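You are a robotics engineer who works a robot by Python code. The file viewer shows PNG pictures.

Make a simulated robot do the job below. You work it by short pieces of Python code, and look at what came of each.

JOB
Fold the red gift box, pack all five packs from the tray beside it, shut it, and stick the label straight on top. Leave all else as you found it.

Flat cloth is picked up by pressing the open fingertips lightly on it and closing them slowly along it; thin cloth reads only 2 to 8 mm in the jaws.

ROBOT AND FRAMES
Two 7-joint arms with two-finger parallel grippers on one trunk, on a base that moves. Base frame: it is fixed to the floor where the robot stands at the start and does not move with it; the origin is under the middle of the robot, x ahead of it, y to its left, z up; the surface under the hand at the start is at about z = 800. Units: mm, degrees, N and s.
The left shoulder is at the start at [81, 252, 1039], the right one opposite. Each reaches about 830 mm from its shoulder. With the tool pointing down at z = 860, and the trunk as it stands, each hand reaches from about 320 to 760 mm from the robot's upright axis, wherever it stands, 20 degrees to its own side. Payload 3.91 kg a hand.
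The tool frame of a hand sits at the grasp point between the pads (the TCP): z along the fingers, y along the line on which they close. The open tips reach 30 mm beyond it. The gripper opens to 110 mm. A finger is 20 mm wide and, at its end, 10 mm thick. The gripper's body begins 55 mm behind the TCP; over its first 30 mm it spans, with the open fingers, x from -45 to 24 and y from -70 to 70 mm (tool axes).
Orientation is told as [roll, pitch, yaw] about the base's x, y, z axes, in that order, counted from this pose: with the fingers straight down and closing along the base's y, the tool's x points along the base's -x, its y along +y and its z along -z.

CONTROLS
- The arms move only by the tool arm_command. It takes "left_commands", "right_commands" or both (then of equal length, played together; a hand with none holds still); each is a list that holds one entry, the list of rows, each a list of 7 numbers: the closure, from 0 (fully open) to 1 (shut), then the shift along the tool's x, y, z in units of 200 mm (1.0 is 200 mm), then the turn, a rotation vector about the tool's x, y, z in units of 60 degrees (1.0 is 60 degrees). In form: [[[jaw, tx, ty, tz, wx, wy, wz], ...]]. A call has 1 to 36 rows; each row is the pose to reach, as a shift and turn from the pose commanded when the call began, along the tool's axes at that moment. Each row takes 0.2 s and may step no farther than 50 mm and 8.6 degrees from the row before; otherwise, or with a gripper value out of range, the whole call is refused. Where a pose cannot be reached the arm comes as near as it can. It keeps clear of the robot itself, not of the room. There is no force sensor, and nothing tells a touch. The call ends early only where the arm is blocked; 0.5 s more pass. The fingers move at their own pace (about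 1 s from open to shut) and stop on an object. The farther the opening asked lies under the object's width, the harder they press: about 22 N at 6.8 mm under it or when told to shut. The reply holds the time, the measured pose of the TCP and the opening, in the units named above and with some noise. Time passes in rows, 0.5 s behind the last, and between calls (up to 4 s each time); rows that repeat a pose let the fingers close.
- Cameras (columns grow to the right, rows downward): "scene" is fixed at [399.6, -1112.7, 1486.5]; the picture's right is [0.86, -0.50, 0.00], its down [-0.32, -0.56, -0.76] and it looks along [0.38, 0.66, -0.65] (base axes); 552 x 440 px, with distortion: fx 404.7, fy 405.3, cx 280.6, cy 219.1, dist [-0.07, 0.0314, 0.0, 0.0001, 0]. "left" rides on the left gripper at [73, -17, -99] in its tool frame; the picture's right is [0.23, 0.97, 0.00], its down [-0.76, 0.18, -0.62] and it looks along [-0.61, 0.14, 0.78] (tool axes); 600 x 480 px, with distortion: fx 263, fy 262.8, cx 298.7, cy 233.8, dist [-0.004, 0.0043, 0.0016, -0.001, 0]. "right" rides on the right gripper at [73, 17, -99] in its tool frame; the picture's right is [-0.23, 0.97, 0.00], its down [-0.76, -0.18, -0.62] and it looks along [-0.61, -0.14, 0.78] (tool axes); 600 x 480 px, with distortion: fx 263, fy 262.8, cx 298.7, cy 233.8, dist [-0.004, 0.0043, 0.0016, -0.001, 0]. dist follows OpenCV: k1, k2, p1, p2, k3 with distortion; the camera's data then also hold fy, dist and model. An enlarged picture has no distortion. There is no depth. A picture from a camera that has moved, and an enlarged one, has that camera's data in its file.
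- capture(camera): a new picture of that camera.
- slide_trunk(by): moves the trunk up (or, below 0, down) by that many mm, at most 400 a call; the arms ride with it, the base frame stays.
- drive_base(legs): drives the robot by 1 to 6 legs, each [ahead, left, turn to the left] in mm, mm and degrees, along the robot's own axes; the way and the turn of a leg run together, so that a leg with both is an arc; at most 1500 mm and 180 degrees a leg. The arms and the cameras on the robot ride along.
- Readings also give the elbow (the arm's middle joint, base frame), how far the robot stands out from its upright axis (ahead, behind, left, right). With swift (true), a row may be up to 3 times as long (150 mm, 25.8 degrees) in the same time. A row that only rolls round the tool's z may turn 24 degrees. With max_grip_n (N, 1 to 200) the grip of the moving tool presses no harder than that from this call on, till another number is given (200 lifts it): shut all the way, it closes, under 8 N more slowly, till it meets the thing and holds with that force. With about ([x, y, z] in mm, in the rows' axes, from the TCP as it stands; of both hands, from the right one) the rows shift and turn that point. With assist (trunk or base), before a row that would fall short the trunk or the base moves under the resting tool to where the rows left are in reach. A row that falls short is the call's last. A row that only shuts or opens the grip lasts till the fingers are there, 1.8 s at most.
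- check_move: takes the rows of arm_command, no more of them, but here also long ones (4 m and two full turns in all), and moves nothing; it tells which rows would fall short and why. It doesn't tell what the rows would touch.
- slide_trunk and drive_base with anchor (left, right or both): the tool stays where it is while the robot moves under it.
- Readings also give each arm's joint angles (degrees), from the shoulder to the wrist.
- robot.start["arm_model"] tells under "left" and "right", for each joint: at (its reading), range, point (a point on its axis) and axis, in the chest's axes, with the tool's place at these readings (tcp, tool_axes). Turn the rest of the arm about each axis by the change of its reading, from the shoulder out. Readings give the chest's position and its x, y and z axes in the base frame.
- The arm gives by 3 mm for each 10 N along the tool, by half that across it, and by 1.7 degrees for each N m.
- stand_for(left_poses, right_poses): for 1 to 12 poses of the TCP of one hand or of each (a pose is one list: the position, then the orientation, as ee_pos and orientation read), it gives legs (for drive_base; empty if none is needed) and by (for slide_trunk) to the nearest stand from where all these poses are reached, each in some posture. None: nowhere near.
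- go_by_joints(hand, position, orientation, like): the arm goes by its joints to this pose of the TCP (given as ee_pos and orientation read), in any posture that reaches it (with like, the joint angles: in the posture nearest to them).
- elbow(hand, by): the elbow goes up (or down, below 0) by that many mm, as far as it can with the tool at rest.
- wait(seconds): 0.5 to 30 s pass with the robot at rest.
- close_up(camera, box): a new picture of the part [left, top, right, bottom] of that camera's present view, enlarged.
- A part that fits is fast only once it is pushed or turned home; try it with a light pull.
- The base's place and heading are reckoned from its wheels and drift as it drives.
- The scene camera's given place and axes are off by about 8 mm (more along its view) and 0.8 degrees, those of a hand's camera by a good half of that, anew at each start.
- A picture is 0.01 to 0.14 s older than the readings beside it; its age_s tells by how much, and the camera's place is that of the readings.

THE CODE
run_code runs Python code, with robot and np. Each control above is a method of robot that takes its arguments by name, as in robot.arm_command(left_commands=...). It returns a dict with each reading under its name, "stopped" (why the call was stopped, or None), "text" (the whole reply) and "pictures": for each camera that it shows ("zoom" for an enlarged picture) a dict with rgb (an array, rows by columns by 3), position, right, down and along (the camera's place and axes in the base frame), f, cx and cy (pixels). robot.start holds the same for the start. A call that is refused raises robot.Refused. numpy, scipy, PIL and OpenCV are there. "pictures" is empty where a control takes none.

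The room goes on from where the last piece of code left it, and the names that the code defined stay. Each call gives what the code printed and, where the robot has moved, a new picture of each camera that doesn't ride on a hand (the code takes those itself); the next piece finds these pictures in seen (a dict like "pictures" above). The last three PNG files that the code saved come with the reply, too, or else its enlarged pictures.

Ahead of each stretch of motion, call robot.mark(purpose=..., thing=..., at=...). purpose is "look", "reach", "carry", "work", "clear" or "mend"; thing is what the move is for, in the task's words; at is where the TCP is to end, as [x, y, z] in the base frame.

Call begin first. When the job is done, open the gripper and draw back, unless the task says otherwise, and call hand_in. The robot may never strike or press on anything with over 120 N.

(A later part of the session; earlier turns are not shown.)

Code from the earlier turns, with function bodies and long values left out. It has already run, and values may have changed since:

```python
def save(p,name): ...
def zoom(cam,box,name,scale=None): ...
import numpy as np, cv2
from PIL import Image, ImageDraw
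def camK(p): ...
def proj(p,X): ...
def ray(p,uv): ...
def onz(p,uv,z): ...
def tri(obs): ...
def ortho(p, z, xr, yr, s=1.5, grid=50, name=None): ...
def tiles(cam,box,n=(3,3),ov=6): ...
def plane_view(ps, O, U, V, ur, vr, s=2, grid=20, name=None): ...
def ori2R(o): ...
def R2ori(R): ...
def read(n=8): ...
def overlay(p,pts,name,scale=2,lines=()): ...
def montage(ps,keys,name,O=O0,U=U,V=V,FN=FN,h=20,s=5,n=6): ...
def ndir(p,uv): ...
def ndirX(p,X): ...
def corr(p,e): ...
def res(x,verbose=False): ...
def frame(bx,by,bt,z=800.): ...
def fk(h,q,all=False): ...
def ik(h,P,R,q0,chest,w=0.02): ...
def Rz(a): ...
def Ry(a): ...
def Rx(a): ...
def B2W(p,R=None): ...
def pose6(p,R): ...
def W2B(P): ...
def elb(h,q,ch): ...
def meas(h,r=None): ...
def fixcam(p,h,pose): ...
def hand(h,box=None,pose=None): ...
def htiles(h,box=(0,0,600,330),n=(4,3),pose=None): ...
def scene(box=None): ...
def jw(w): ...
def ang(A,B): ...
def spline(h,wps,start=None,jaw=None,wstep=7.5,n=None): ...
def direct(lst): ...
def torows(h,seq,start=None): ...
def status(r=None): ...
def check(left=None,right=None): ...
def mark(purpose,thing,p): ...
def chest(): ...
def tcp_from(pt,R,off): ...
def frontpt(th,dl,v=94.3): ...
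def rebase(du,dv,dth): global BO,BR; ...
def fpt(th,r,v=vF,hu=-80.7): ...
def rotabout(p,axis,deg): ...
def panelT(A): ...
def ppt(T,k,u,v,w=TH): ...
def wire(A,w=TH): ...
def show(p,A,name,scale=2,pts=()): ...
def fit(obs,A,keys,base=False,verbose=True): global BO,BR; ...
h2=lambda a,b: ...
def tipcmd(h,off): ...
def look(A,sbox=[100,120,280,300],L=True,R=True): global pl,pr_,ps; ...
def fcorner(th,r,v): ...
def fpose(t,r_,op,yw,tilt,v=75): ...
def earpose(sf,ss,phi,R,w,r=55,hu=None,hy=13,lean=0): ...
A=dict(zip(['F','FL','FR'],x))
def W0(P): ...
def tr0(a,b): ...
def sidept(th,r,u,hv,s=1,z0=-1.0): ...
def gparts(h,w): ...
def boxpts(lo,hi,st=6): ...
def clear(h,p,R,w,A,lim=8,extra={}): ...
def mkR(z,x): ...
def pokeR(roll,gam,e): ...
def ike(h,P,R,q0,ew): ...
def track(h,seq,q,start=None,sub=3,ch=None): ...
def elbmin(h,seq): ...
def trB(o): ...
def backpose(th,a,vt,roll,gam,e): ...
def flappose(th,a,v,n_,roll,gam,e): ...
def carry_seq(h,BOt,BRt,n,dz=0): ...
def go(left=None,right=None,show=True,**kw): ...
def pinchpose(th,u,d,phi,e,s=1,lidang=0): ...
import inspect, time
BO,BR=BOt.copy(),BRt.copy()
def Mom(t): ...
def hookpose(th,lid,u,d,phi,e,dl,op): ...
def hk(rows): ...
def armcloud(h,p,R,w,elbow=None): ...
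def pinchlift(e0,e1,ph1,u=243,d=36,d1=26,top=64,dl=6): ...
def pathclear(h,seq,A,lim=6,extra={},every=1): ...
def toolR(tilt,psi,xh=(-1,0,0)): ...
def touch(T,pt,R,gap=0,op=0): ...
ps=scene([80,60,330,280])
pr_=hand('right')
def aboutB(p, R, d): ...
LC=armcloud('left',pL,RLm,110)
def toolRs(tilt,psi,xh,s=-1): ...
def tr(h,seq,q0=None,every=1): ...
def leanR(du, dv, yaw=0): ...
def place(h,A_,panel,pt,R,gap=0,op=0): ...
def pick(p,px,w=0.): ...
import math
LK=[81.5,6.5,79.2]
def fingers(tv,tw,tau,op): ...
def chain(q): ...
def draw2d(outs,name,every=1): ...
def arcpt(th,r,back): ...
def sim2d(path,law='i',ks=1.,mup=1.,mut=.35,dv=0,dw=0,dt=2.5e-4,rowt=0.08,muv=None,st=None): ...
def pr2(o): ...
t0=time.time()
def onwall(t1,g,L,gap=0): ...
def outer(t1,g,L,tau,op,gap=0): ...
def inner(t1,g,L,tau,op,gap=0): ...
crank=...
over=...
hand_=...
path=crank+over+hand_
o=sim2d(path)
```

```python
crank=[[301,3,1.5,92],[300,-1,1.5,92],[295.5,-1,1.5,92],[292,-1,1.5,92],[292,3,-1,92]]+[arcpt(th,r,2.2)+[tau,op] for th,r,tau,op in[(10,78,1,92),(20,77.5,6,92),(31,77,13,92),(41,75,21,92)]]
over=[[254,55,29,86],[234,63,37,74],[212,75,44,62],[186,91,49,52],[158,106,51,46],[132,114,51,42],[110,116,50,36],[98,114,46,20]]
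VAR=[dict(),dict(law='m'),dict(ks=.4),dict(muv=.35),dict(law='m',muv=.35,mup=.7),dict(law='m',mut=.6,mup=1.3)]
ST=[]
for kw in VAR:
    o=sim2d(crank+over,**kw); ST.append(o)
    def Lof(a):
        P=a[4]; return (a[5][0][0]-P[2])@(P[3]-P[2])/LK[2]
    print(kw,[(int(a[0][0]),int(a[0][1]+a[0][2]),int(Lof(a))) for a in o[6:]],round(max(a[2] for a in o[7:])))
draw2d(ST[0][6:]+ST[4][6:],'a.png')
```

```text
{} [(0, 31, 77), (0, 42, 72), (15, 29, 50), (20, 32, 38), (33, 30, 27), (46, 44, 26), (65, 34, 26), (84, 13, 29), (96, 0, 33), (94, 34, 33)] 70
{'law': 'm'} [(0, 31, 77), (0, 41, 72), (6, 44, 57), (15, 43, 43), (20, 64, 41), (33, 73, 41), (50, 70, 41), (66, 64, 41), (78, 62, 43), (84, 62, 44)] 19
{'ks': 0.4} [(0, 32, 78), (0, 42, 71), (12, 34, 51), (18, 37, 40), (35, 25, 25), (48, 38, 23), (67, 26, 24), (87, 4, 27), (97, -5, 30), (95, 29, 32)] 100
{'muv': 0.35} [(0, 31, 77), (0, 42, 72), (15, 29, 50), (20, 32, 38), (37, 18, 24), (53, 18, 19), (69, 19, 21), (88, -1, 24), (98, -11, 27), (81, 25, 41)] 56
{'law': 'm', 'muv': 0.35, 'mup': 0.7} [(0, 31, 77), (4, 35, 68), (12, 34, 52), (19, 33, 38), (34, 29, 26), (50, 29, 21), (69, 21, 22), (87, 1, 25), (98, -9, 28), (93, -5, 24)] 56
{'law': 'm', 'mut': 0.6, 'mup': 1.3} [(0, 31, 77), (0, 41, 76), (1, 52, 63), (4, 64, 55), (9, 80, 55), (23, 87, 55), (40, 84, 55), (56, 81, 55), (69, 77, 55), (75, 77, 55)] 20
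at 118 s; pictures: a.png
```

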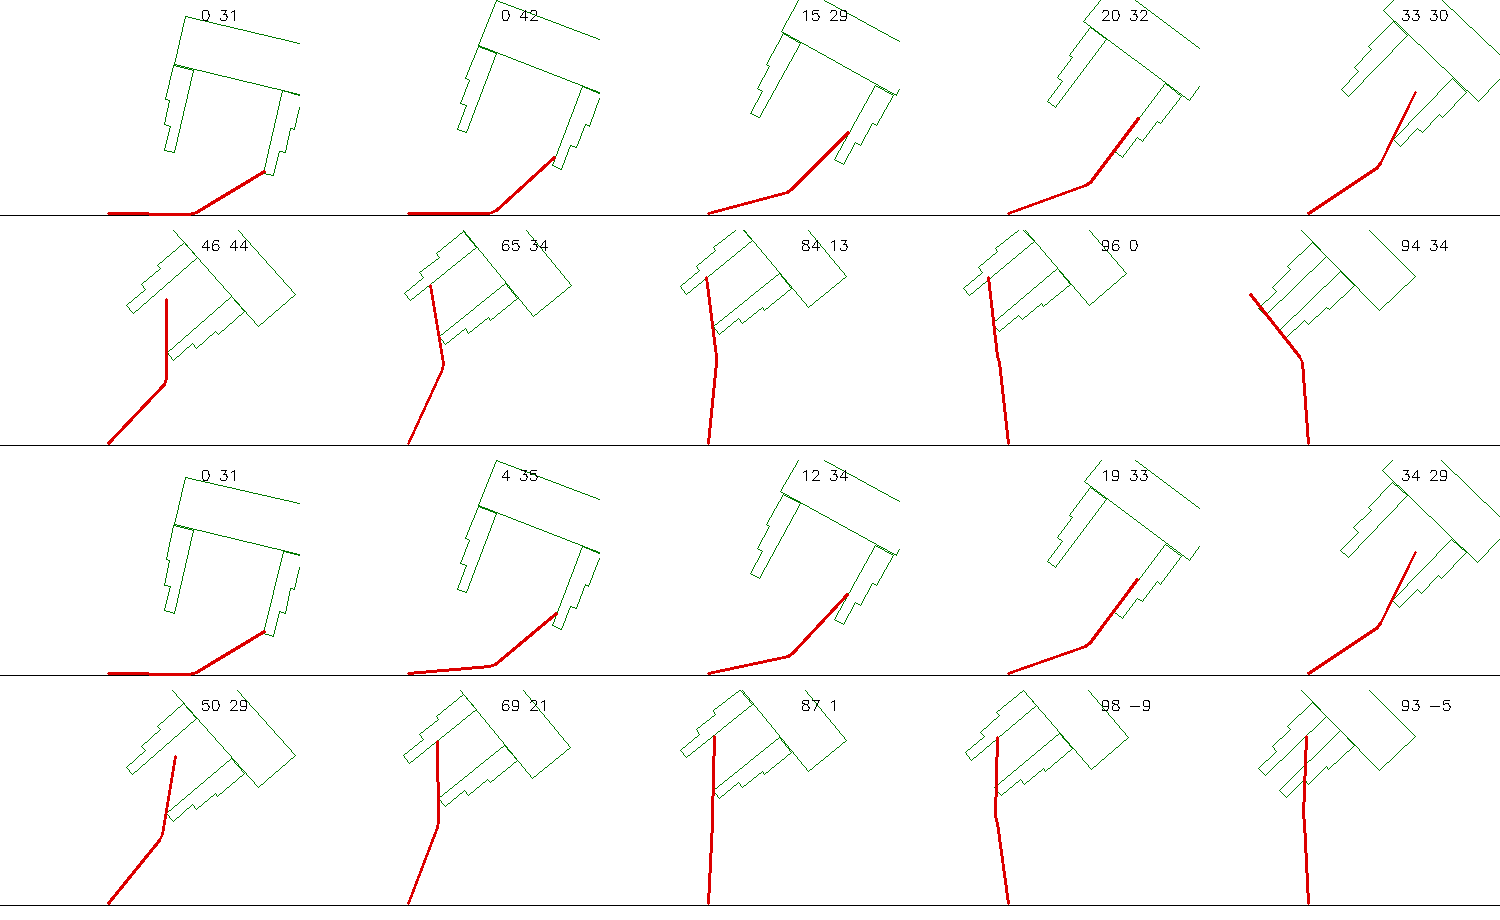

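```python
over=[[254,56,28,92],[233,66,35,92],[210,80,41,92],[184,96,45,92],[156,109,48,92],[130,114,49,92],[108,112,49,92],[93,106,48,92]]
ST=[]
for kw in VAR:
    o=sim2d(crank+over,**kw); ST.append(o)
    print(kw,[(int(a[0][0]),int(a[0][1]+a[0][2]),int(Lof(a))) for a in o[8:]],round(max(a[2] for a in o[7:])))
def byinner(v,w,tau,op):
    t=np.radians(tau); return [v+op*np.cos(t),w-op*np.sin(t),tau,op]
swap=[over[-1],[93,106,46,60],[93,106,43,30],[93,106,38,4],byinner(88,106,28,4),byinner(86,102,21,12),byinner(85,100,16,35),byinner(84,99,15,60),byinner(83,97,16,82),
      byinner(78,90,18,82),byinner(74,82,16,70),byinner(74,68,10,62),byinner(78,54,6,55),byinner(88,40,3,44),byinner(101,28,1,30),byinner(113,21,0,17)]
S2=[]
for kw,o in zip(VAR,ST):
    o2=sim2d(swap,st=o[-1][6],**kw); S2.append(o2)
    print([(int(a[0][0]),int(a[0][1]+a[0][2]),''.join(sorted({'OIP'[k[1]] for k in a[3]}))) for a in o2],round(max(a[2] for a in o2)))
draw2d(S2[0]+S2[5],'a.png')
```

```text
{} [(15, 30, 51), (20, 34, 39), (32, 40, 32), (45, 50, 32), (62, 47, 32), (76, 43, 32), (87, 43, 32), (94, 52, 31)] 19
{'law': 'm'} [(6, 45, 58), (15, 46, 45), (21, 65, 44), (34, 71, 44), (51, 69, 44), (65, 67, 44), (77, 69, 44), (84, 74, 43)] 19
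{'ks': 0.4} [(11, 36, 52), (18, 39, 41), (30, 47, 33), (43, 57, 33), (60, 53, 33), (74, 49, 33), (87, 46, 32), (93, 57, 31)] 17
{'muv': 0.35} [(15, 30, 51), (20, 34, 39), (38, 20, 26), (54, 21, 23), (70, 20, 24), (82, 25, 26), (92, 30, 27), (94, 52, 30)] 19
{'law': 'm', 'muv': 0.35, 'mup': 0.7} [(12, 35, 52), (20, 34, 39), (36, 30, 28), (52, 30, 24), (68, 29, 25), (81, 30, 27), (92, 31, 27), (94, 49, 30)] 16
{'law': 'm', 'mut': 0.6, 'mup': 1.3} [(1, 53, 64), (5, 65, 57), (12, 79, 57), (25, 84, 57), (42, 82, 57), (56, 82, 57), (67, 83, 56), (75, 87, 56)] 20
[(94, 51, 'O'), (94, 50, 'O'), (94, 49, 'O'), (93, 56, 'I'), (93, 63, 'I'), (93, 66, 'I'), (93, 68, 'I'), (93, 70, 'I'), (94, 78, 'I'), (94, 89, 'I'), (93, 106, 'I'), (93, 122, 'I'), (86, 141, 'IO'), (88, 158, 'IO'), (89, 171, 'IO')] 7
[(84, 73, 'O'), (84, 73, 'O'), (84, 72, 'O'), (84, 73, 'O'), (79, 84, 'O'), (63, 100, 'O'), (46, 108, 'O'), (31, 112, 'O'), (31, 126, 'O'), (37, 135, 'O'), (36, 141, 'O'), (34, 150, 'O'), (32, 160, 'O'), (31, 169, 'O'), (31, 174, 'O')] 5
[(93, 56, 'O'), (93, 55, 'O'), (93, 54, 'O'), (93, 57, 'I'), (93, 64, 'I'), (93, 67, 'I'), (93, 69, 'I'), (93, 71, 'I'), (93, 81, 'I'), (93, 91, 'I'), (93, 108, 'I'), (93, 124, 'I'), (86, 142, 'IO'), (88, 159, 'IO'), (89, 172, 'IO')] 7
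[(94, 51, 'O'), (94, 50, 'O'), (94, 49, 'O'), (93, 56, 'I'), (93, 63, 'I'), (93, 66, 'I'), (93, 68, 'I'), (93, 70, 'I'), (93, 80, 'I'), (91, 92, 'I'), (83, 113, 'IO'), (84, 126, 'IO'), (86, 141, 'IO'), (88, 158, 'IO'), (89, 171, 'IO')] 8
[(94, 49, 'O'), (94, 48, 'O'), (94, 49, 'IO'), (93, 55, 'I'), (93, 62, 'I'), (93, 65, 'I'), (93, 67, 'I'), (93, 69, 'I'), (93, 79, 'I'), (93, 90, 'I'), (91, 107, 'I'), (86, 124, 'IO'), (86, 141, 'IO'), (88, 158, 'IO'), (89, 171, 'IO')] 9
[(75, 87, 'O'), (75, 86, 'O'), (75, 86, 'O'), (75, 86, 'O'), (70, 95, 'O'), (54, 107, 'O'), (37, 113, 'O'), (22, 116, 'O'), (21, 128, 'O'), (30, 134, 'O'), (34, 141, 'O'), (32, 149, 'O'), (29, 159, 'O'), (27, 168, 'O'), (26, 173, 'O')] 5
at 118 s; pictures: a.png
```

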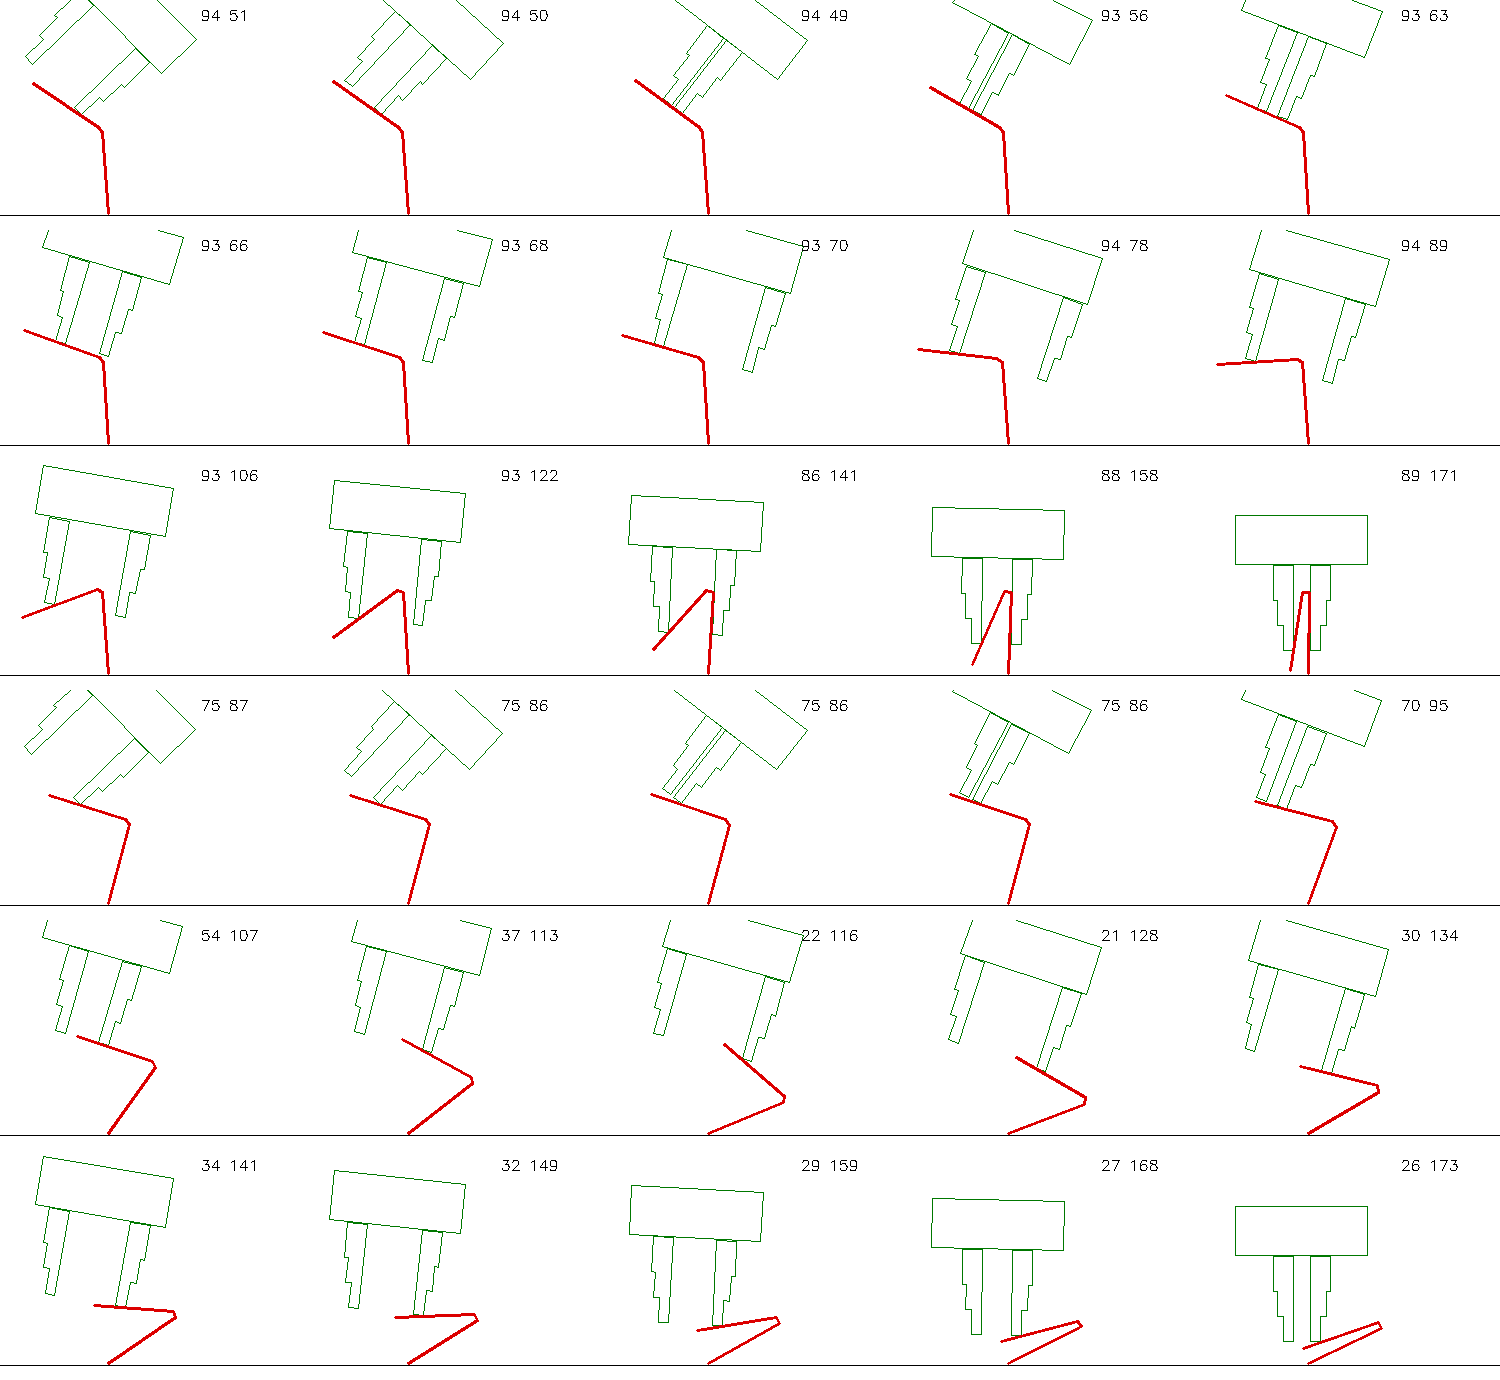

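```python
def side3(c,s,u):
    v,w,tau,op=c; R=toolRs(tau,0,(-1,0,0),s); return tcp_from((u,s*v,w),R,(0,s*op/2,30)),R,jw(op)
A.update(F=78,FR=88,BR=84,B=65.5)
wp=[]
for ph,ti,psi,gap in [(135,51,-2,1),(105,48,-6,1),(80,42,-8,3)]:
    R=toolRs(ti,psi,(-1,0,0.2)); a_=dict(A,BR=ph); wp.append((place('right',a_,'BR',(81.5+34,-125.3-56),R,gap),R,1.,26))
wp+=[(np.array([28,-212,62.]),toolRs(24,-3,(-1,0,0)),jw(36),32),side3((300,17,7,84),-1,8)+(26,),side3((301.5,6,1.6,92),-1,6)+(14,)]
s=spline('right',wp); print(len(s),pathclear('right',s[4:],A,8,{'L':LC})); elbmin('right',s)
mark('reach','red gift box',wp[-1][0])
r=go(right=s)
look(A,sbox=[100,100,350,320],L=False,R=True)
```

```text
10 {'tip/R': (6.2, 5), 'tip/sR': (6.2, 5), 'tip/table': (5.7, 5), 'tip/iR': (6.3, 5)}
elbow min w 163.0 end [-154. -526.  218.] q min [101.  52. -83. 110.  87. -91.  52.] max [115.  63. -72. 125. 114. -52.  64.]
["right joints allow a turn about the tool's z of: [100.0, -230.0]"]
left at [ 22.8 123.3  33.9] err [-2.2 -0.7 14.9] rot [-0.1 -1.7  0. ] w 109.4 q [ 138.   36. -110.  120.  -87.   74.  -96.] elb [-45. 416. 304.]
right at [   7.8 -257.2   37.6] err [ 1.8 -0.9  0.3] rot [-0.3 -0.5  0.4] w 92.5 q [114.  59. -82. 125.  86. -91.  64.] elb [-153. -523.  213.]
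t 121.0 stopped None chest [254.7, -385.1, 1054.3]
at 121 s; pictures: scene, a.png, c.png
```

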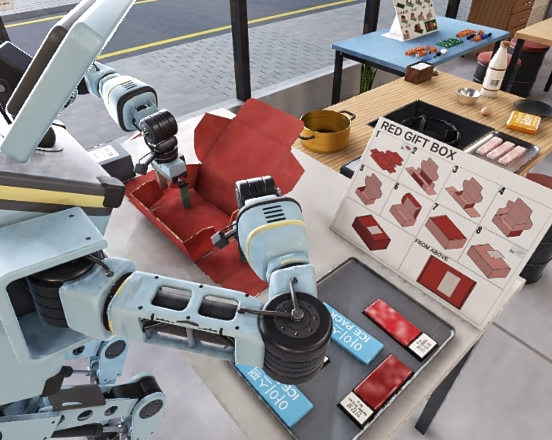

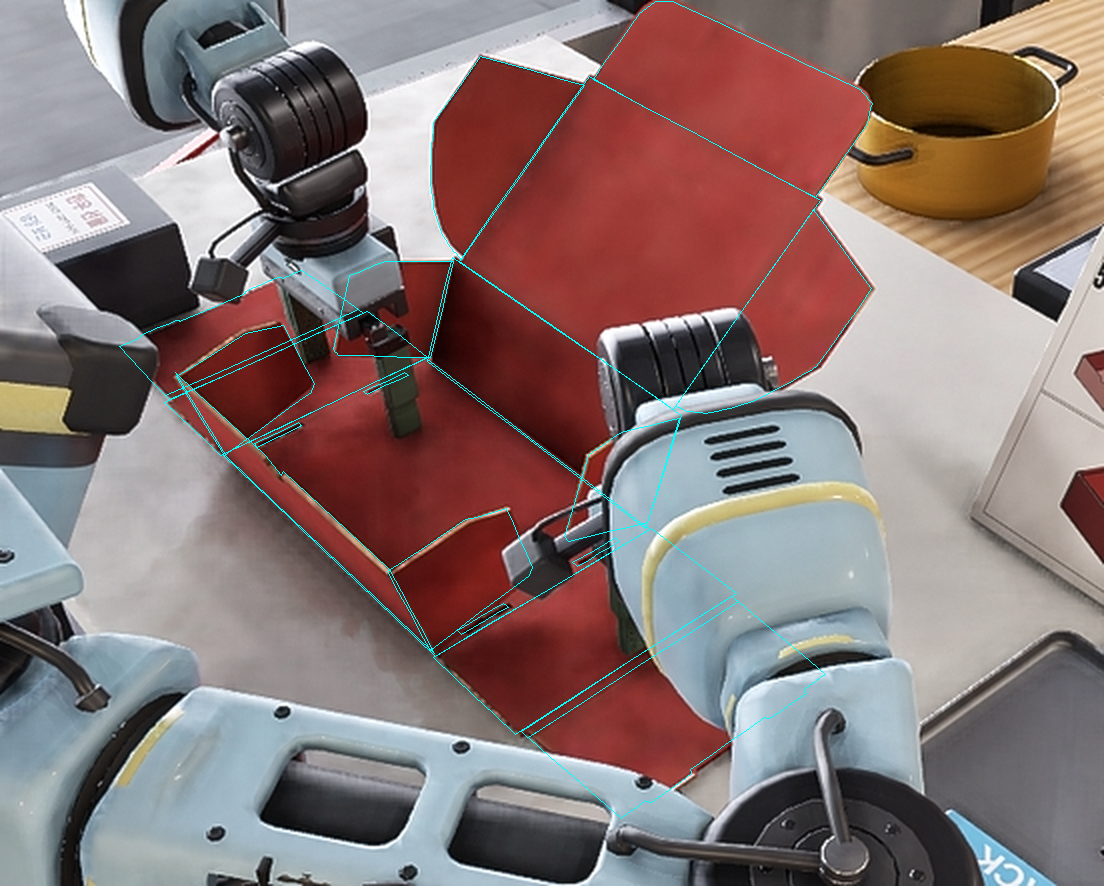

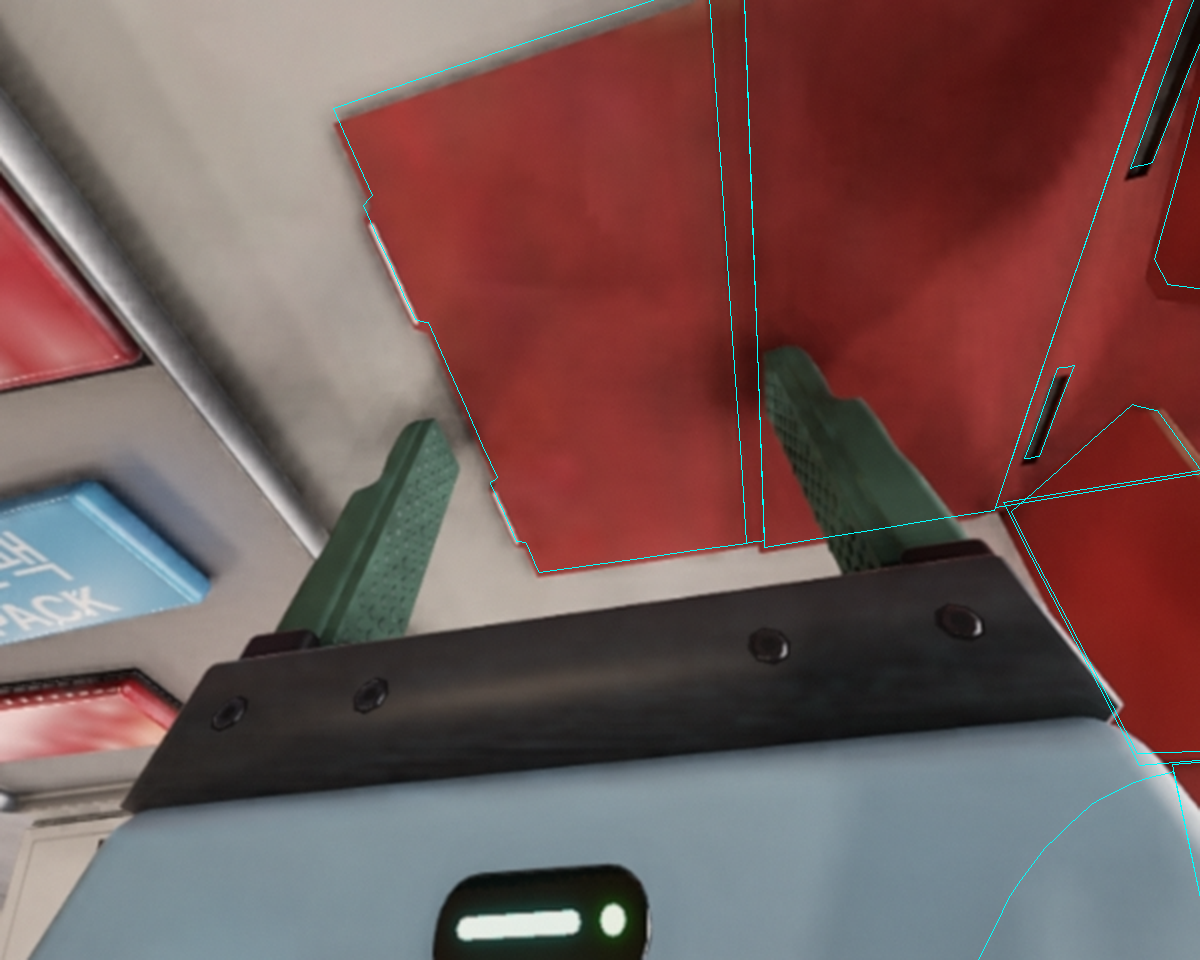

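```python
crankR=[[300,-1.2,1.8,92],[294.5,-1.2,1.8,92],[290,-1.2,1.8,92],[290,-1.0,1.7,92],[290,2.6,-.7,92]]+[arcpt(th,r,2.2)+[tau,op] for th,r,tau,op in[(9,76.2,1,92),(19,75.7,6,92),(30,75.3,13,92),(41,74,21,92)]]
s=direct([side3(c,-1,5) for c in crankR]); elbmin('right',s)
mark('work','red gift box',W2B(s[-1][0]))
r=go(right=s)
A.update(R=0,iR=41)
look(A,sbox=[100,100,350,320],L=False,R=True)
```

```text
elbow min w 212.0 end [-185. -545.  224.] q min [113.  55. -84. 124.  85. -93.  57.] max [115.  65. -74. 125. 102. -81.  68.]
["right joints allow a turn about the tool's z of: [110.0, -230.0]"]
left at [ 23.7 124.   32.8] err [-1.3 -0.  13.8] rot [ 0.1 -1.7 -0.2] w 109.3 q [ 138.   36. -111.  120.  -87.   74.  -96.] elb [-39. 416. 304.]
right at [   6.6 -245.6   94.4] err [ 1.6 -7.2  1.8] rot [-1.7 -0.3  0.1] w 94.7 q [115.  65. -74. 124. 102. -82.  57.] elb [-182. -547.  225.]
t 123.1 stopped None chest [254.3, -385.3, 1053.5]
at 123 s; pictures: scene, a.png, c.png
```

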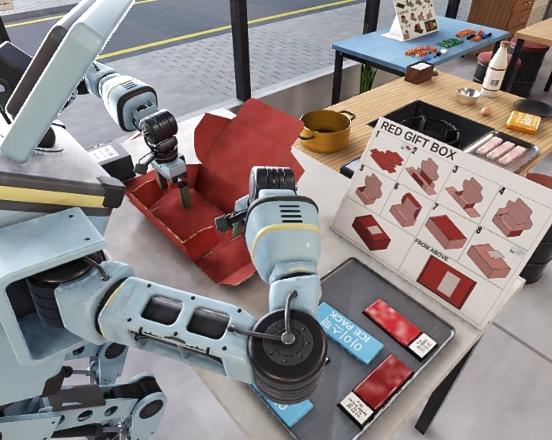

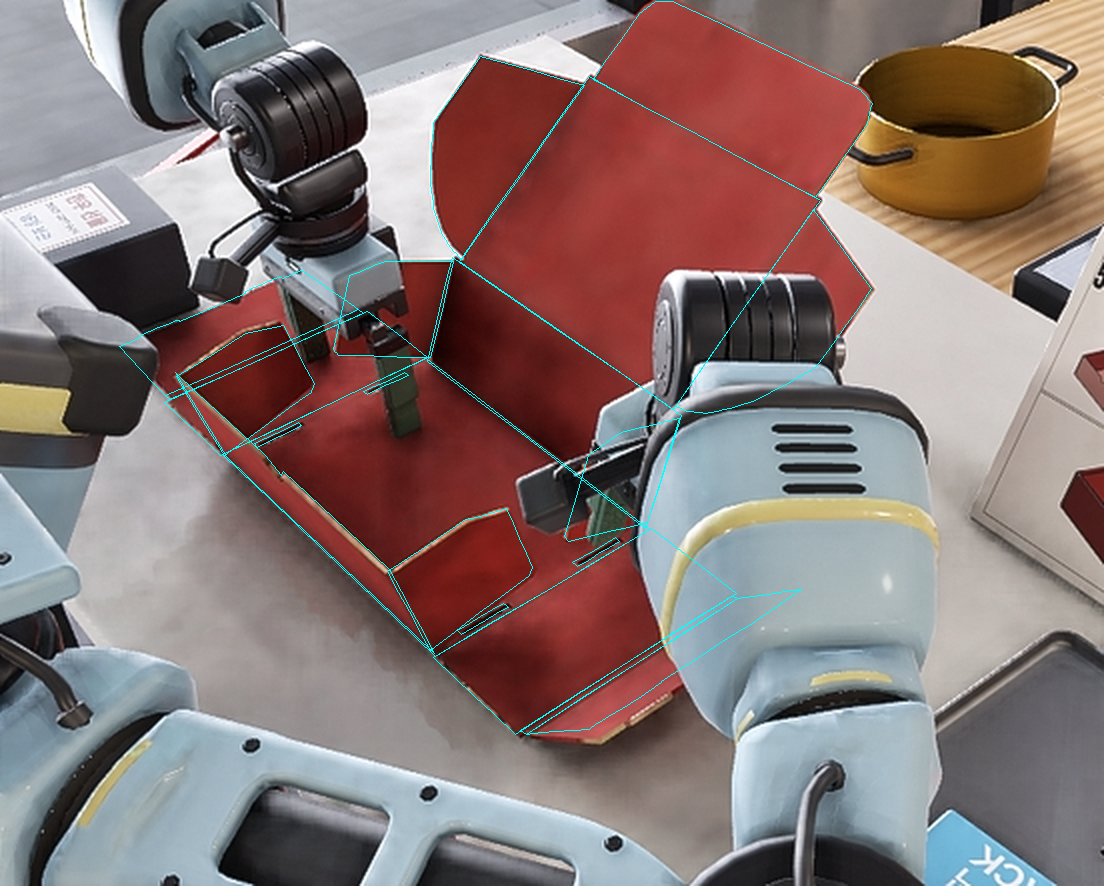

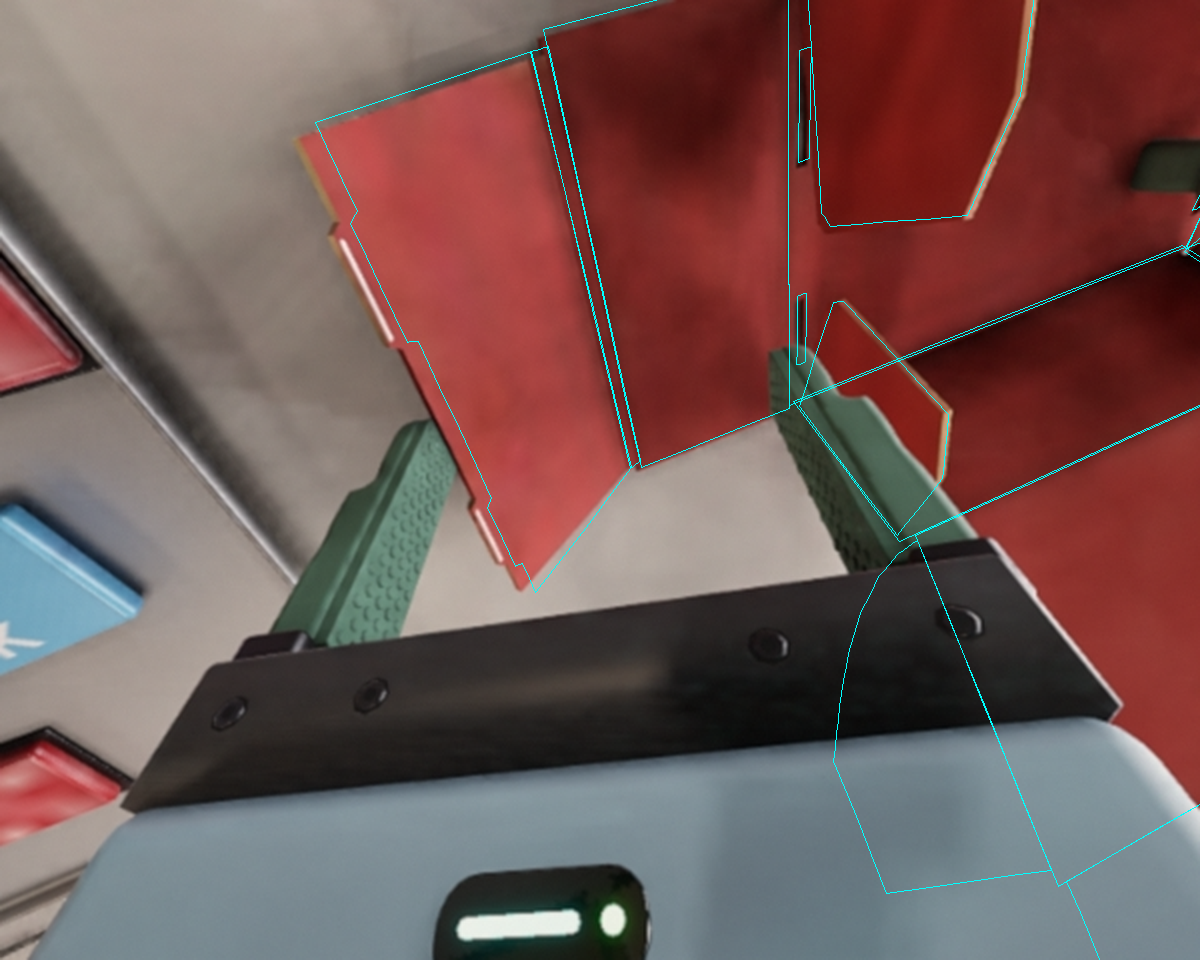

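```python
cs=[[c[0]+2,c[1],c[2],c[3]] for c in crankR]; cs=[[303,3,1.5,92]]+cs
for name,over in dict(a=[[261,58,29,92],[246,60,37,92],[228,62,42,92],[207,74,45,92],[182,92,47,92],[155,106,48,92],[129,112,49,92],[107,111,49,92],[93,106,48,92]],
                      b=[[261,58,29,92],[246,56,37,92],[228,54,42,92],[207,66,45,92],[182,86,47,92],[155,102,48,92],[129,109,49,92],[107,109,49,92],[93,105,48,92]]).items():
  for kw in [dict(mup=1.8,law='m'),dict(mup=1.8),dict(mup=1.8,muv=.35,law='m'),dict(mup=1.8,ks=.4,law='m')]:
    o=sim2d(cs+over,rowt=.06,**kw)
    print(name,kw,[(int(a[0][0]),int(a[0][1]+a[0][2]),int(Lof(a))) for a in o[8:]],[round(a[2]) for a in o[8:12]])
```

```text
a {'mup': 1.8, 'law': 'm'} [(0, 40, 77), (1, 48, 69), (0, 61, 65), (0, 77, 60), (5, 90, 61), (20, 93, 61), (38, 90, 61), (53, 88, 61), (65, 89, 60), (72, 91, 60)] [20, 20, 9, 10]
a {'mup': 1.8} [(0, 40, 77), (1, 48, 69), (0, 61, 64), (0, 77, 60), (5, 90, 60), (21, 92, 61), (38, 90, 61), (53, 88, 61), (65, 88, 60), (72, 90, 59)] [19, 20, 7, 9]
a {'mup': 1.8, 'muv': 0.35, 'law': 'm'} [(0, 40, 77), (2, 48, 69), (10, 43, 52), (18, 43, 35), (32, 43, 24), (49, 43, 22), (65, 42, 25), (78, 43, 28), (89, 42, 29), (94, 52, 30)] [20, 20, 9, 3]
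a {'mup': 1.8, 'ks': 0.4, 'law': 'm'} [(0, 41, 77), (0, 52, 70), (0, 62, 64), (0, 77, 59), (6, 90, 59), (22, 92, 59), (39, 89, 59), (54, 87, 58), (66, 88, 58), (73, 90, 58)] [17, 16, 4, 6]
b {'mup': 1.8, 'law': 'm'} [(0, 40, 77), (1, 48, 69), (0, 59, 61), (0, 75, 53), (5, 91, 52), (22, 93, 52), (41, 88, 53), (57, 86, 52), (68, 87, 55), (75, 88, 55)] [20, 20, 10, 14]
b {'mup': 1.8} [(0, 40, 77), (1, 48, 69), (0, 60, 61), (0, 74, 52), (6, 90, 52), (23, 92, 52), (42, 88, 52), (58, 85, 52), (70, 83, 51), (78, 85, 50)] [19, 20, 8, 13]
b {'mup': 1.8, 'muv': 0.35, 'law': 'm'} [(0, 40, 77), (2, 48, 69), (8, 44, 51), (16, 42, 30), (31, 42, 18), (50, 41, 16), (67, 40, 19), (79, 41, 24), (90, 41, 26), (94, 53, 30)] [20, 20, 9, 4]
b {'mup': 1.8, 'ks': 0.4, 'law': 'm'} [(0, 41, 77), (0, 52, 70), (0, 60, 60), (0, 76, 51), (6, 90, 50), (23, 93, 50), (42, 87, 50), (58, 85, 50), (69, 86, 52), (76, 88, 53)] [17, 16, 6, 8]
at 123 s; pictures: none, as the robot has not moved
```

```python
sl_=[[263,58,28,92],[252,56,34,92],[241,51,39,92],[229,46,43,92]]
s=direct([side3(c,-1,5) for c in sl_]); elbmin('right',s)
mark('work','red gift box',W2B(s[-1][0]))
r=go(right=s)
A.update(R=3,iR=72)
look(A,sbox=[100,100,350,320],L=False,R=True)
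```

```text
elbow min w 209.0 end [-216. -559.  209.] q min [106.  67. -72. 122. 108. -77.  44.] max [113.  70. -70. 123. 116. -64.  53.]
["right joints allow a turn about the tool's z of: [130.0, -220.0]"]
left at [ 23.7 124.   32.8] err [-1.3 -0.  13.8] rot [ 0.1 -1.6 -0.1] w 109.4 q [ 138.   36. -110.  120.  -87.   74.  -96.] elb [-39. 416. 304.]
right at [   6.6 -215.9   96.2] err [ 1.6 -0.1 -3.1] rot [-0.7 -0.3  0.3] w 92.7 q [105.  70. -70. 122. 115. -64.  44.] elb [-212. -555.  206.]
t 124.4 stopped None chest [255.2, -385.1, 1052.5]
at 124 s; pictures: scene, a.png, c.png
```

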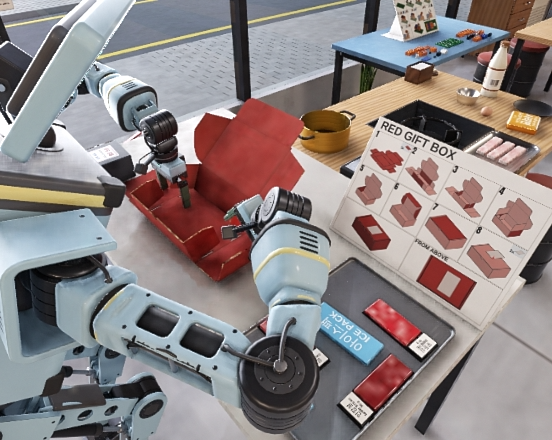

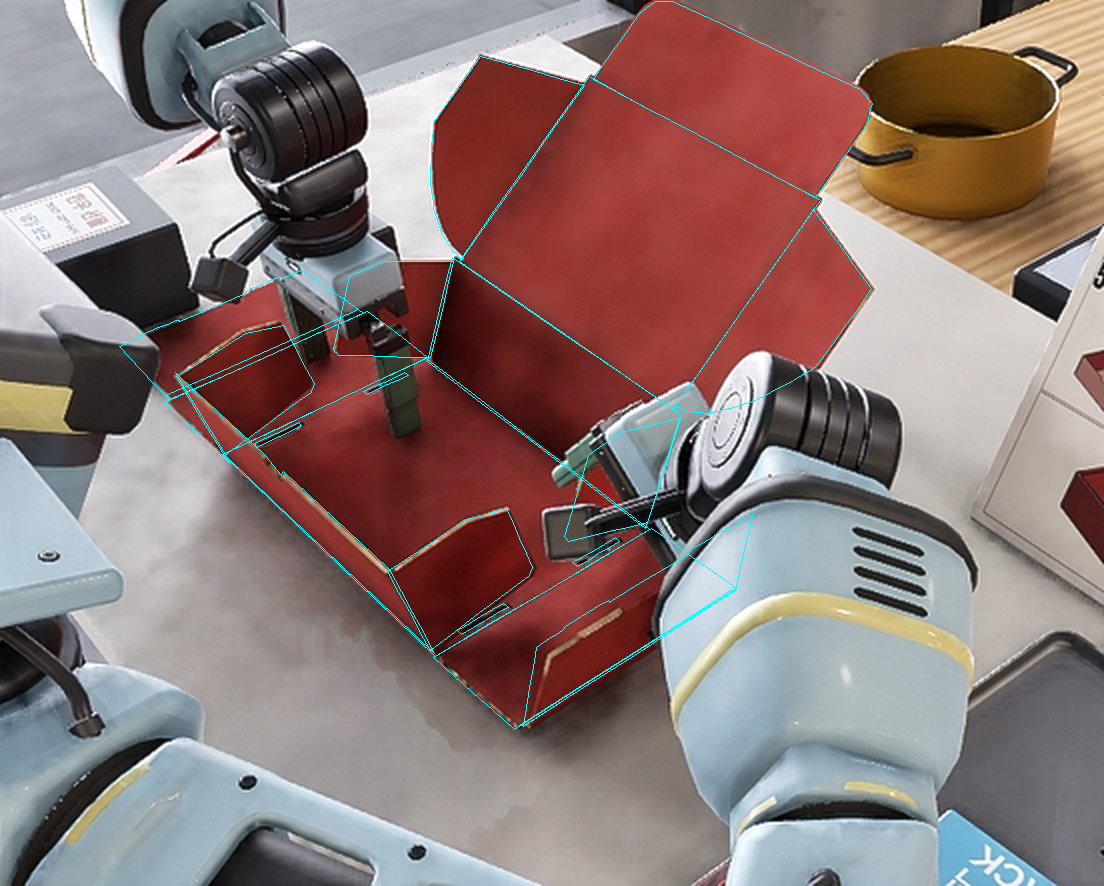

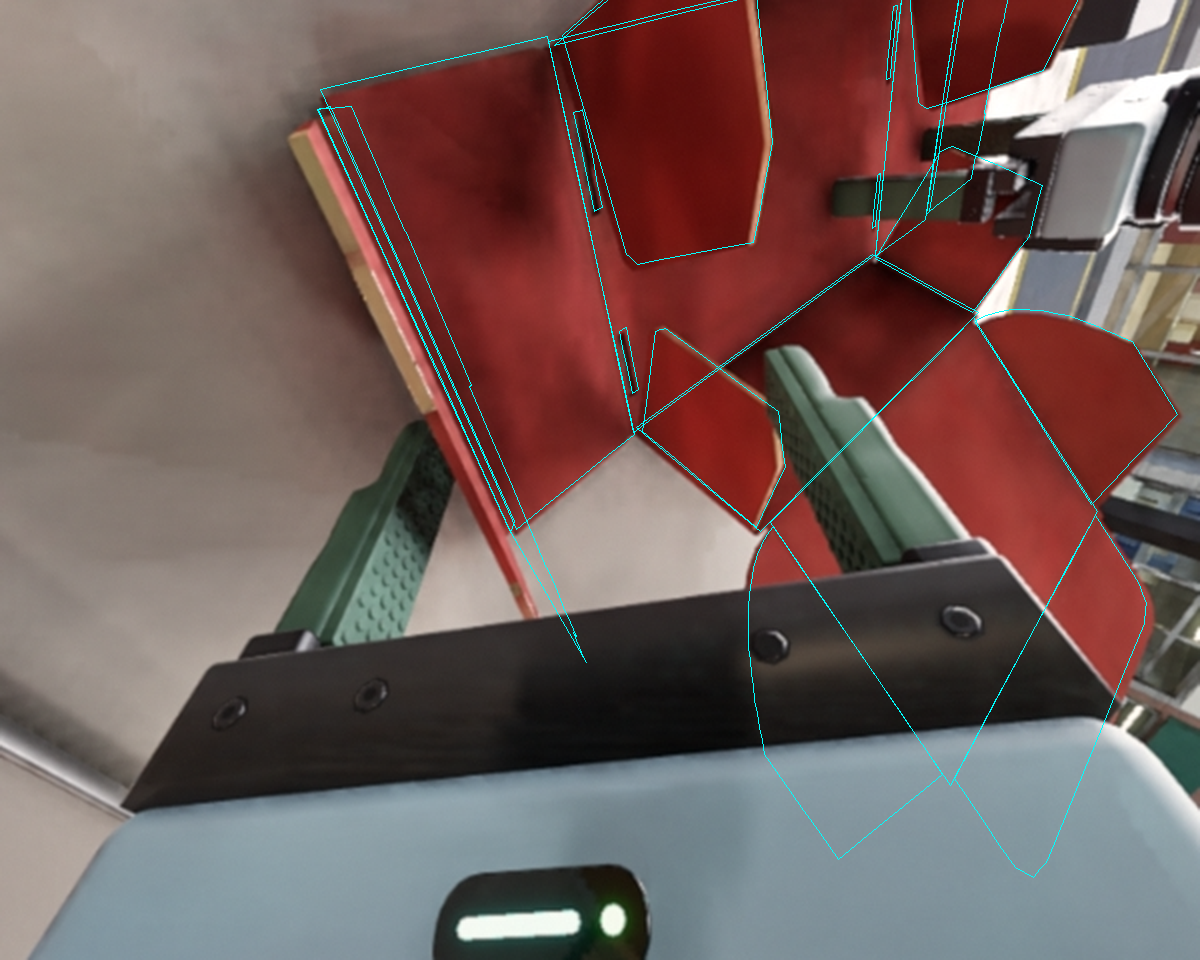

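```python
up_=[outer(*a) for a in[(8,68,43,44,92),(20,68,43,45,92),(34,67,43,45,92),(49,66,43,45,92),(63,65,43,44,92),(76,64,42,42,92),(85,64,41,40,92),(90,65,40,39,92)]]
print(np.round(up_,1))
s=direct([side3(c,-1,4) for c in up_]); elbmin('right',s); print(pathclear('right',s,dict(A,R=0,iR=0),25,{'L':LC}))
mark('work','red gift box',W2B(s[-1][0]))
r=go(right=s)
A.update(R=89,iR=64)
look(A,sbox=[100,100,350,320],L=True,R=True)
```

```text
[[225.6  58.3  44.   92. ]
 [211.6  77.3  45.   92. ]
 [191.5  95.2  45.   92. ]
 [165.8 108.6  45.   92. ]
 [139.3 114.9  44.   92. ]
 [114.8 114.4  42.   92. ]
 [ 98.1 110.3  40.   92. ]
 [ 89.3 106.2  39.   92. ]]
elbow min w 210.0 end [ -94. -475.  232.] q min [106.  45. -73. 123. 105. -66.  45.] max [119.  70. -67. 124. 118. -64.  76.]
{}
["right joints allow a turn about the tool's z of: [100.0, -250.0]"]
left at [ 23.8 123.9  32.8] err [-1.2 -0.1 13.8] rot [ 0.1 -1.7 -0.1] w 109.4 q [ 138.   35. -111.  120.  -87.   73.  -96.] elb [-43. 415. 306.]
right at [  3.7 -74.5 159.9] err [-0.3 -2.2  1.5] rot [-0.6 -0.5  0.4] w 92.3 q [120.  46. -74. 123. 105. -65.  75.] elb [ -95. -475.  238.]
t 126.4 stopped None chest [254.3, -385.2, 1053.9]
at 126 s; pictures: scene, a.png, b.png, c.png
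```

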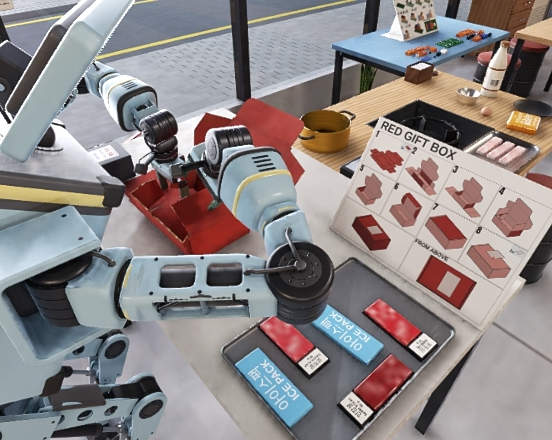

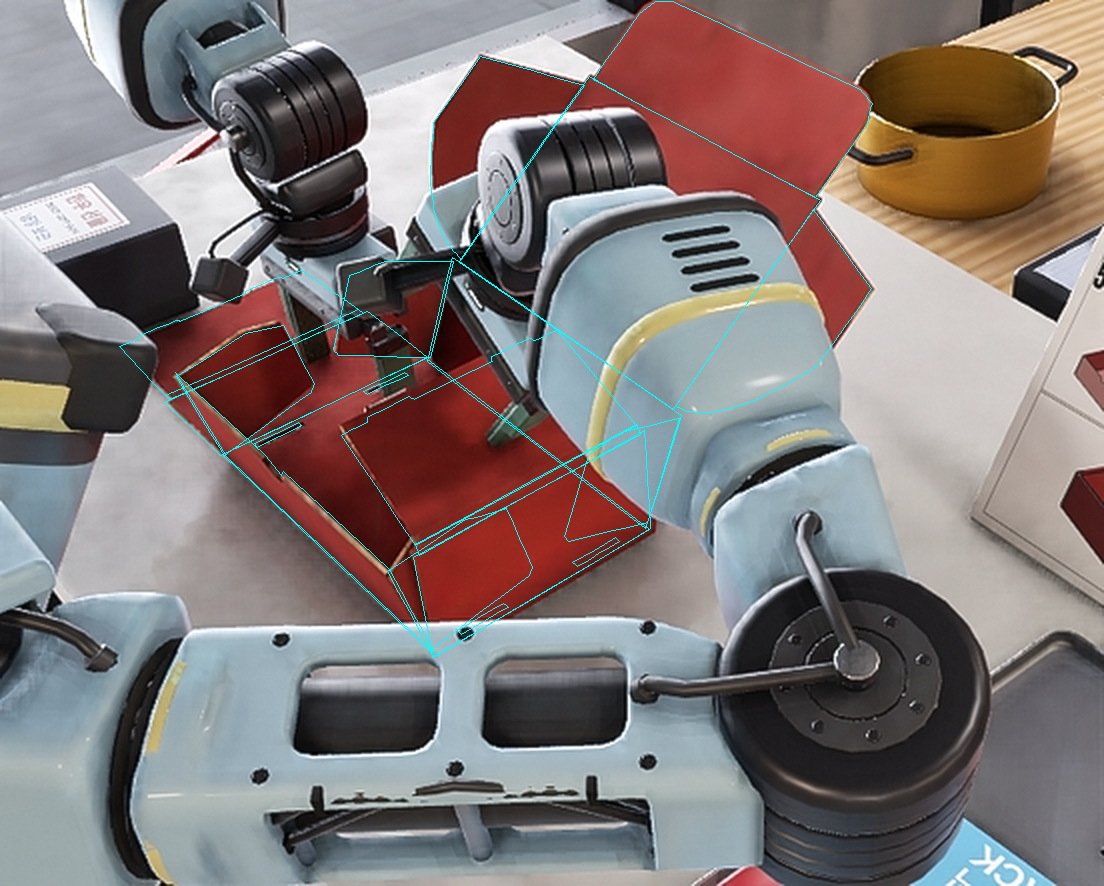

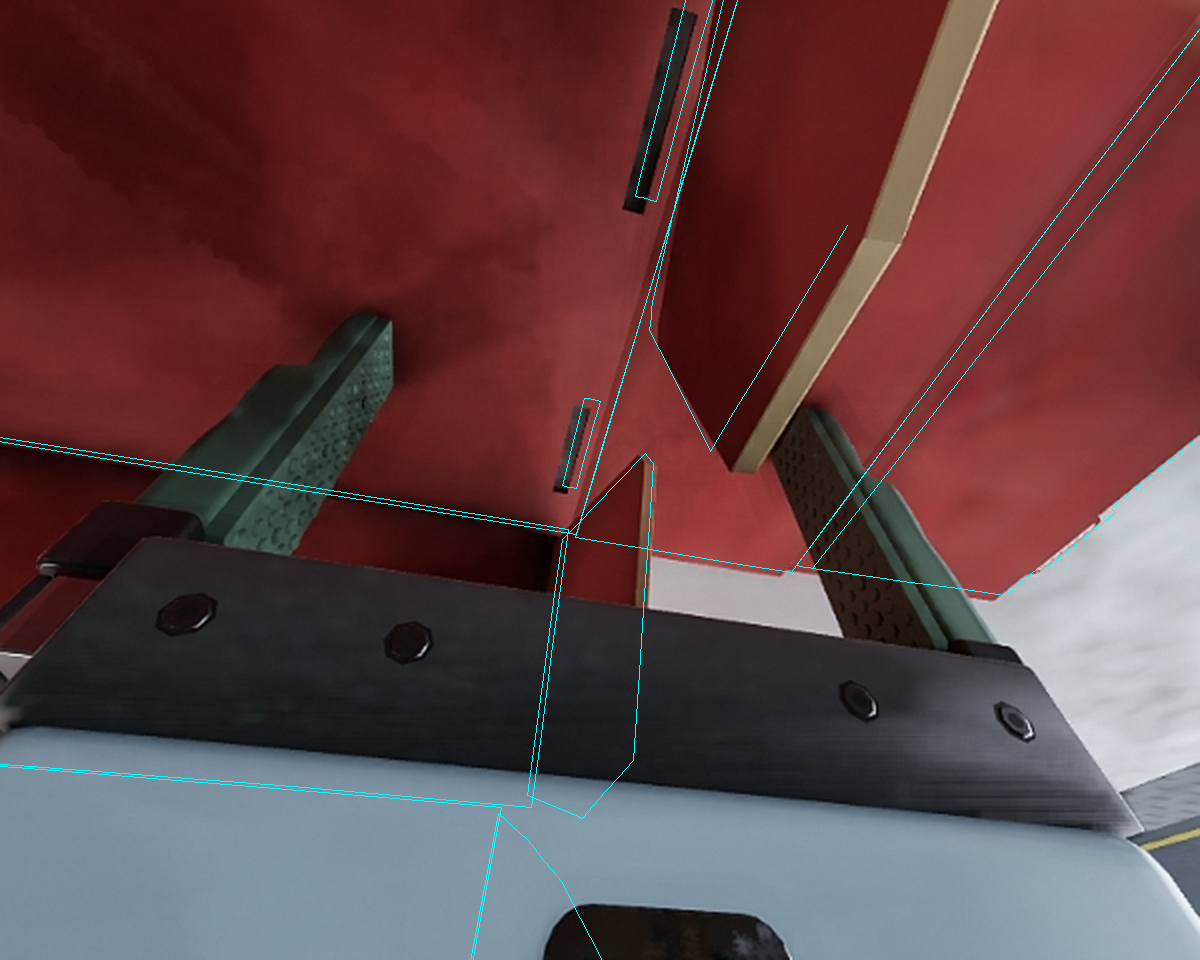

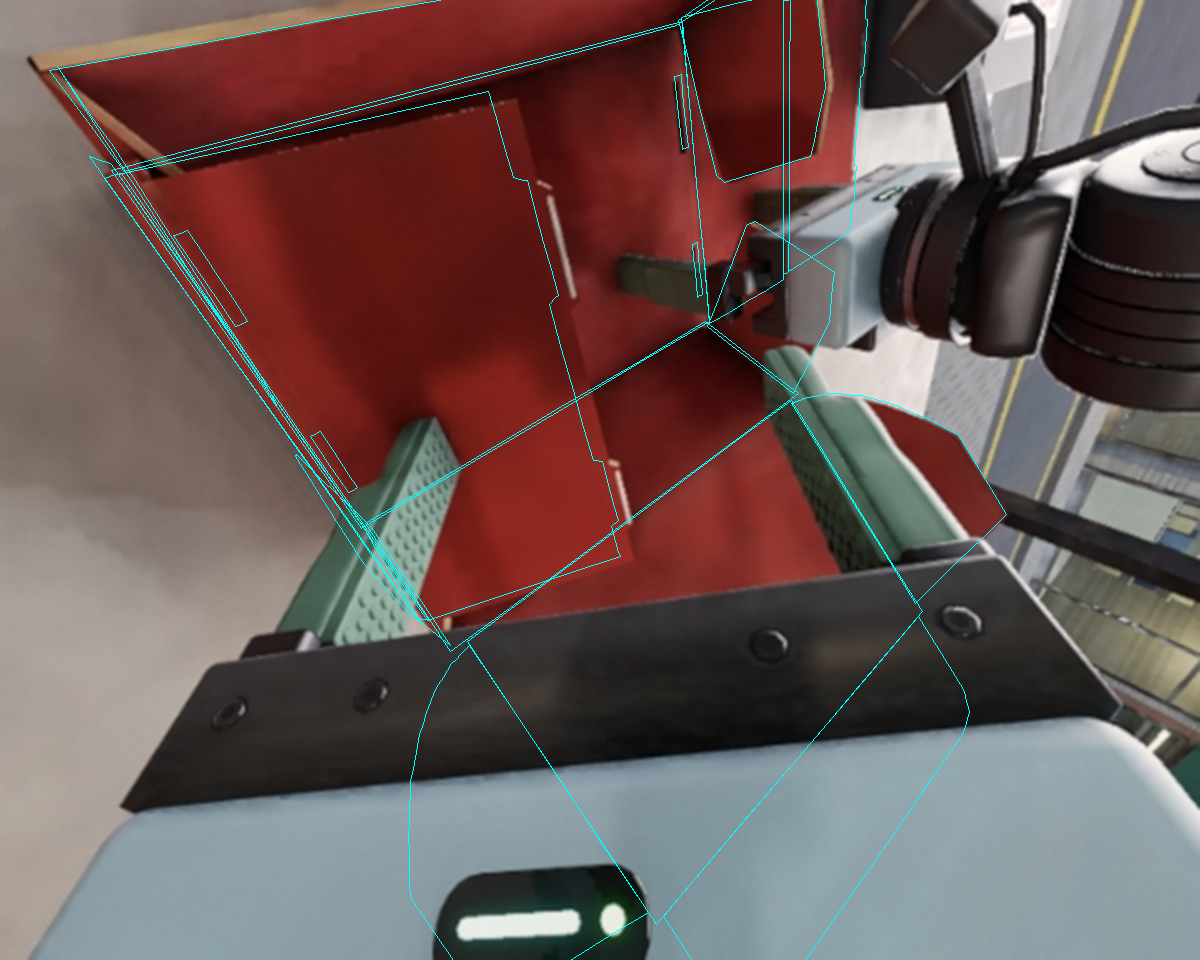

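```python
obs=[(pr_,h2(517,100),'iR',-76,-295.7),(pr_,h2(633,562),'iR',76,-295.7),(ps,h2(340,428),'iR',-76,-295.7),(pr_,h2(140,183),'iR',-79,-216.5),(ps,h2(414,551),'R',-83,-210)]
x=fit(obs,A,['R','iR']); A2=dict(A,R=x[0],iR=x[1])
for fr in(95,105,115):
    T=panelT(dict(A2,FR=fr)); print(fr,[np.round(proj(pr_,ppt(T,'FR',*q))[0]*2+0.5) for q in[(-160.3,-125.3),(-157,-178)]])
pz=scene([170,200,230,260]); show(pz,dict(A2,FR=103),'a.png'); show(pr_,dict(A2,FR=103),'c.png')
P,R=meas('right'); p=W2B(P); Rb=BR.T@R; tip=p+Rb@np.array([0,-46,30.]); print(tip.round(1)); Pc=chain(np.radians([x[0],x[1]/2,x[1]/2])); t=(Pc[3]-Pc[2])/79.2; d=np.array([-tip[1],tip[2]])-Pc[2]; print('L',d@t,'n',d@[-t[1],t[0]])
```

```text
{'R': np.float64(91.8), 'iR': np.float64(56.8)} base [] res mm [-3.3 -3.3 -0.8  0.1 -0.5 -0.7 -0.1 -4.4 -2.5  1.7]
95 [array([56., 66.]), array([247., 310.])]
105 [array([55., 64.]), array([279., 289.])]
115 [array([54., 63.]), array([304., 264.])]
[  4.2 -92.  107.8]
L 36.41862415050799 n -0.6249593347722491
at 126 s; pictures: a.png, c.png
```

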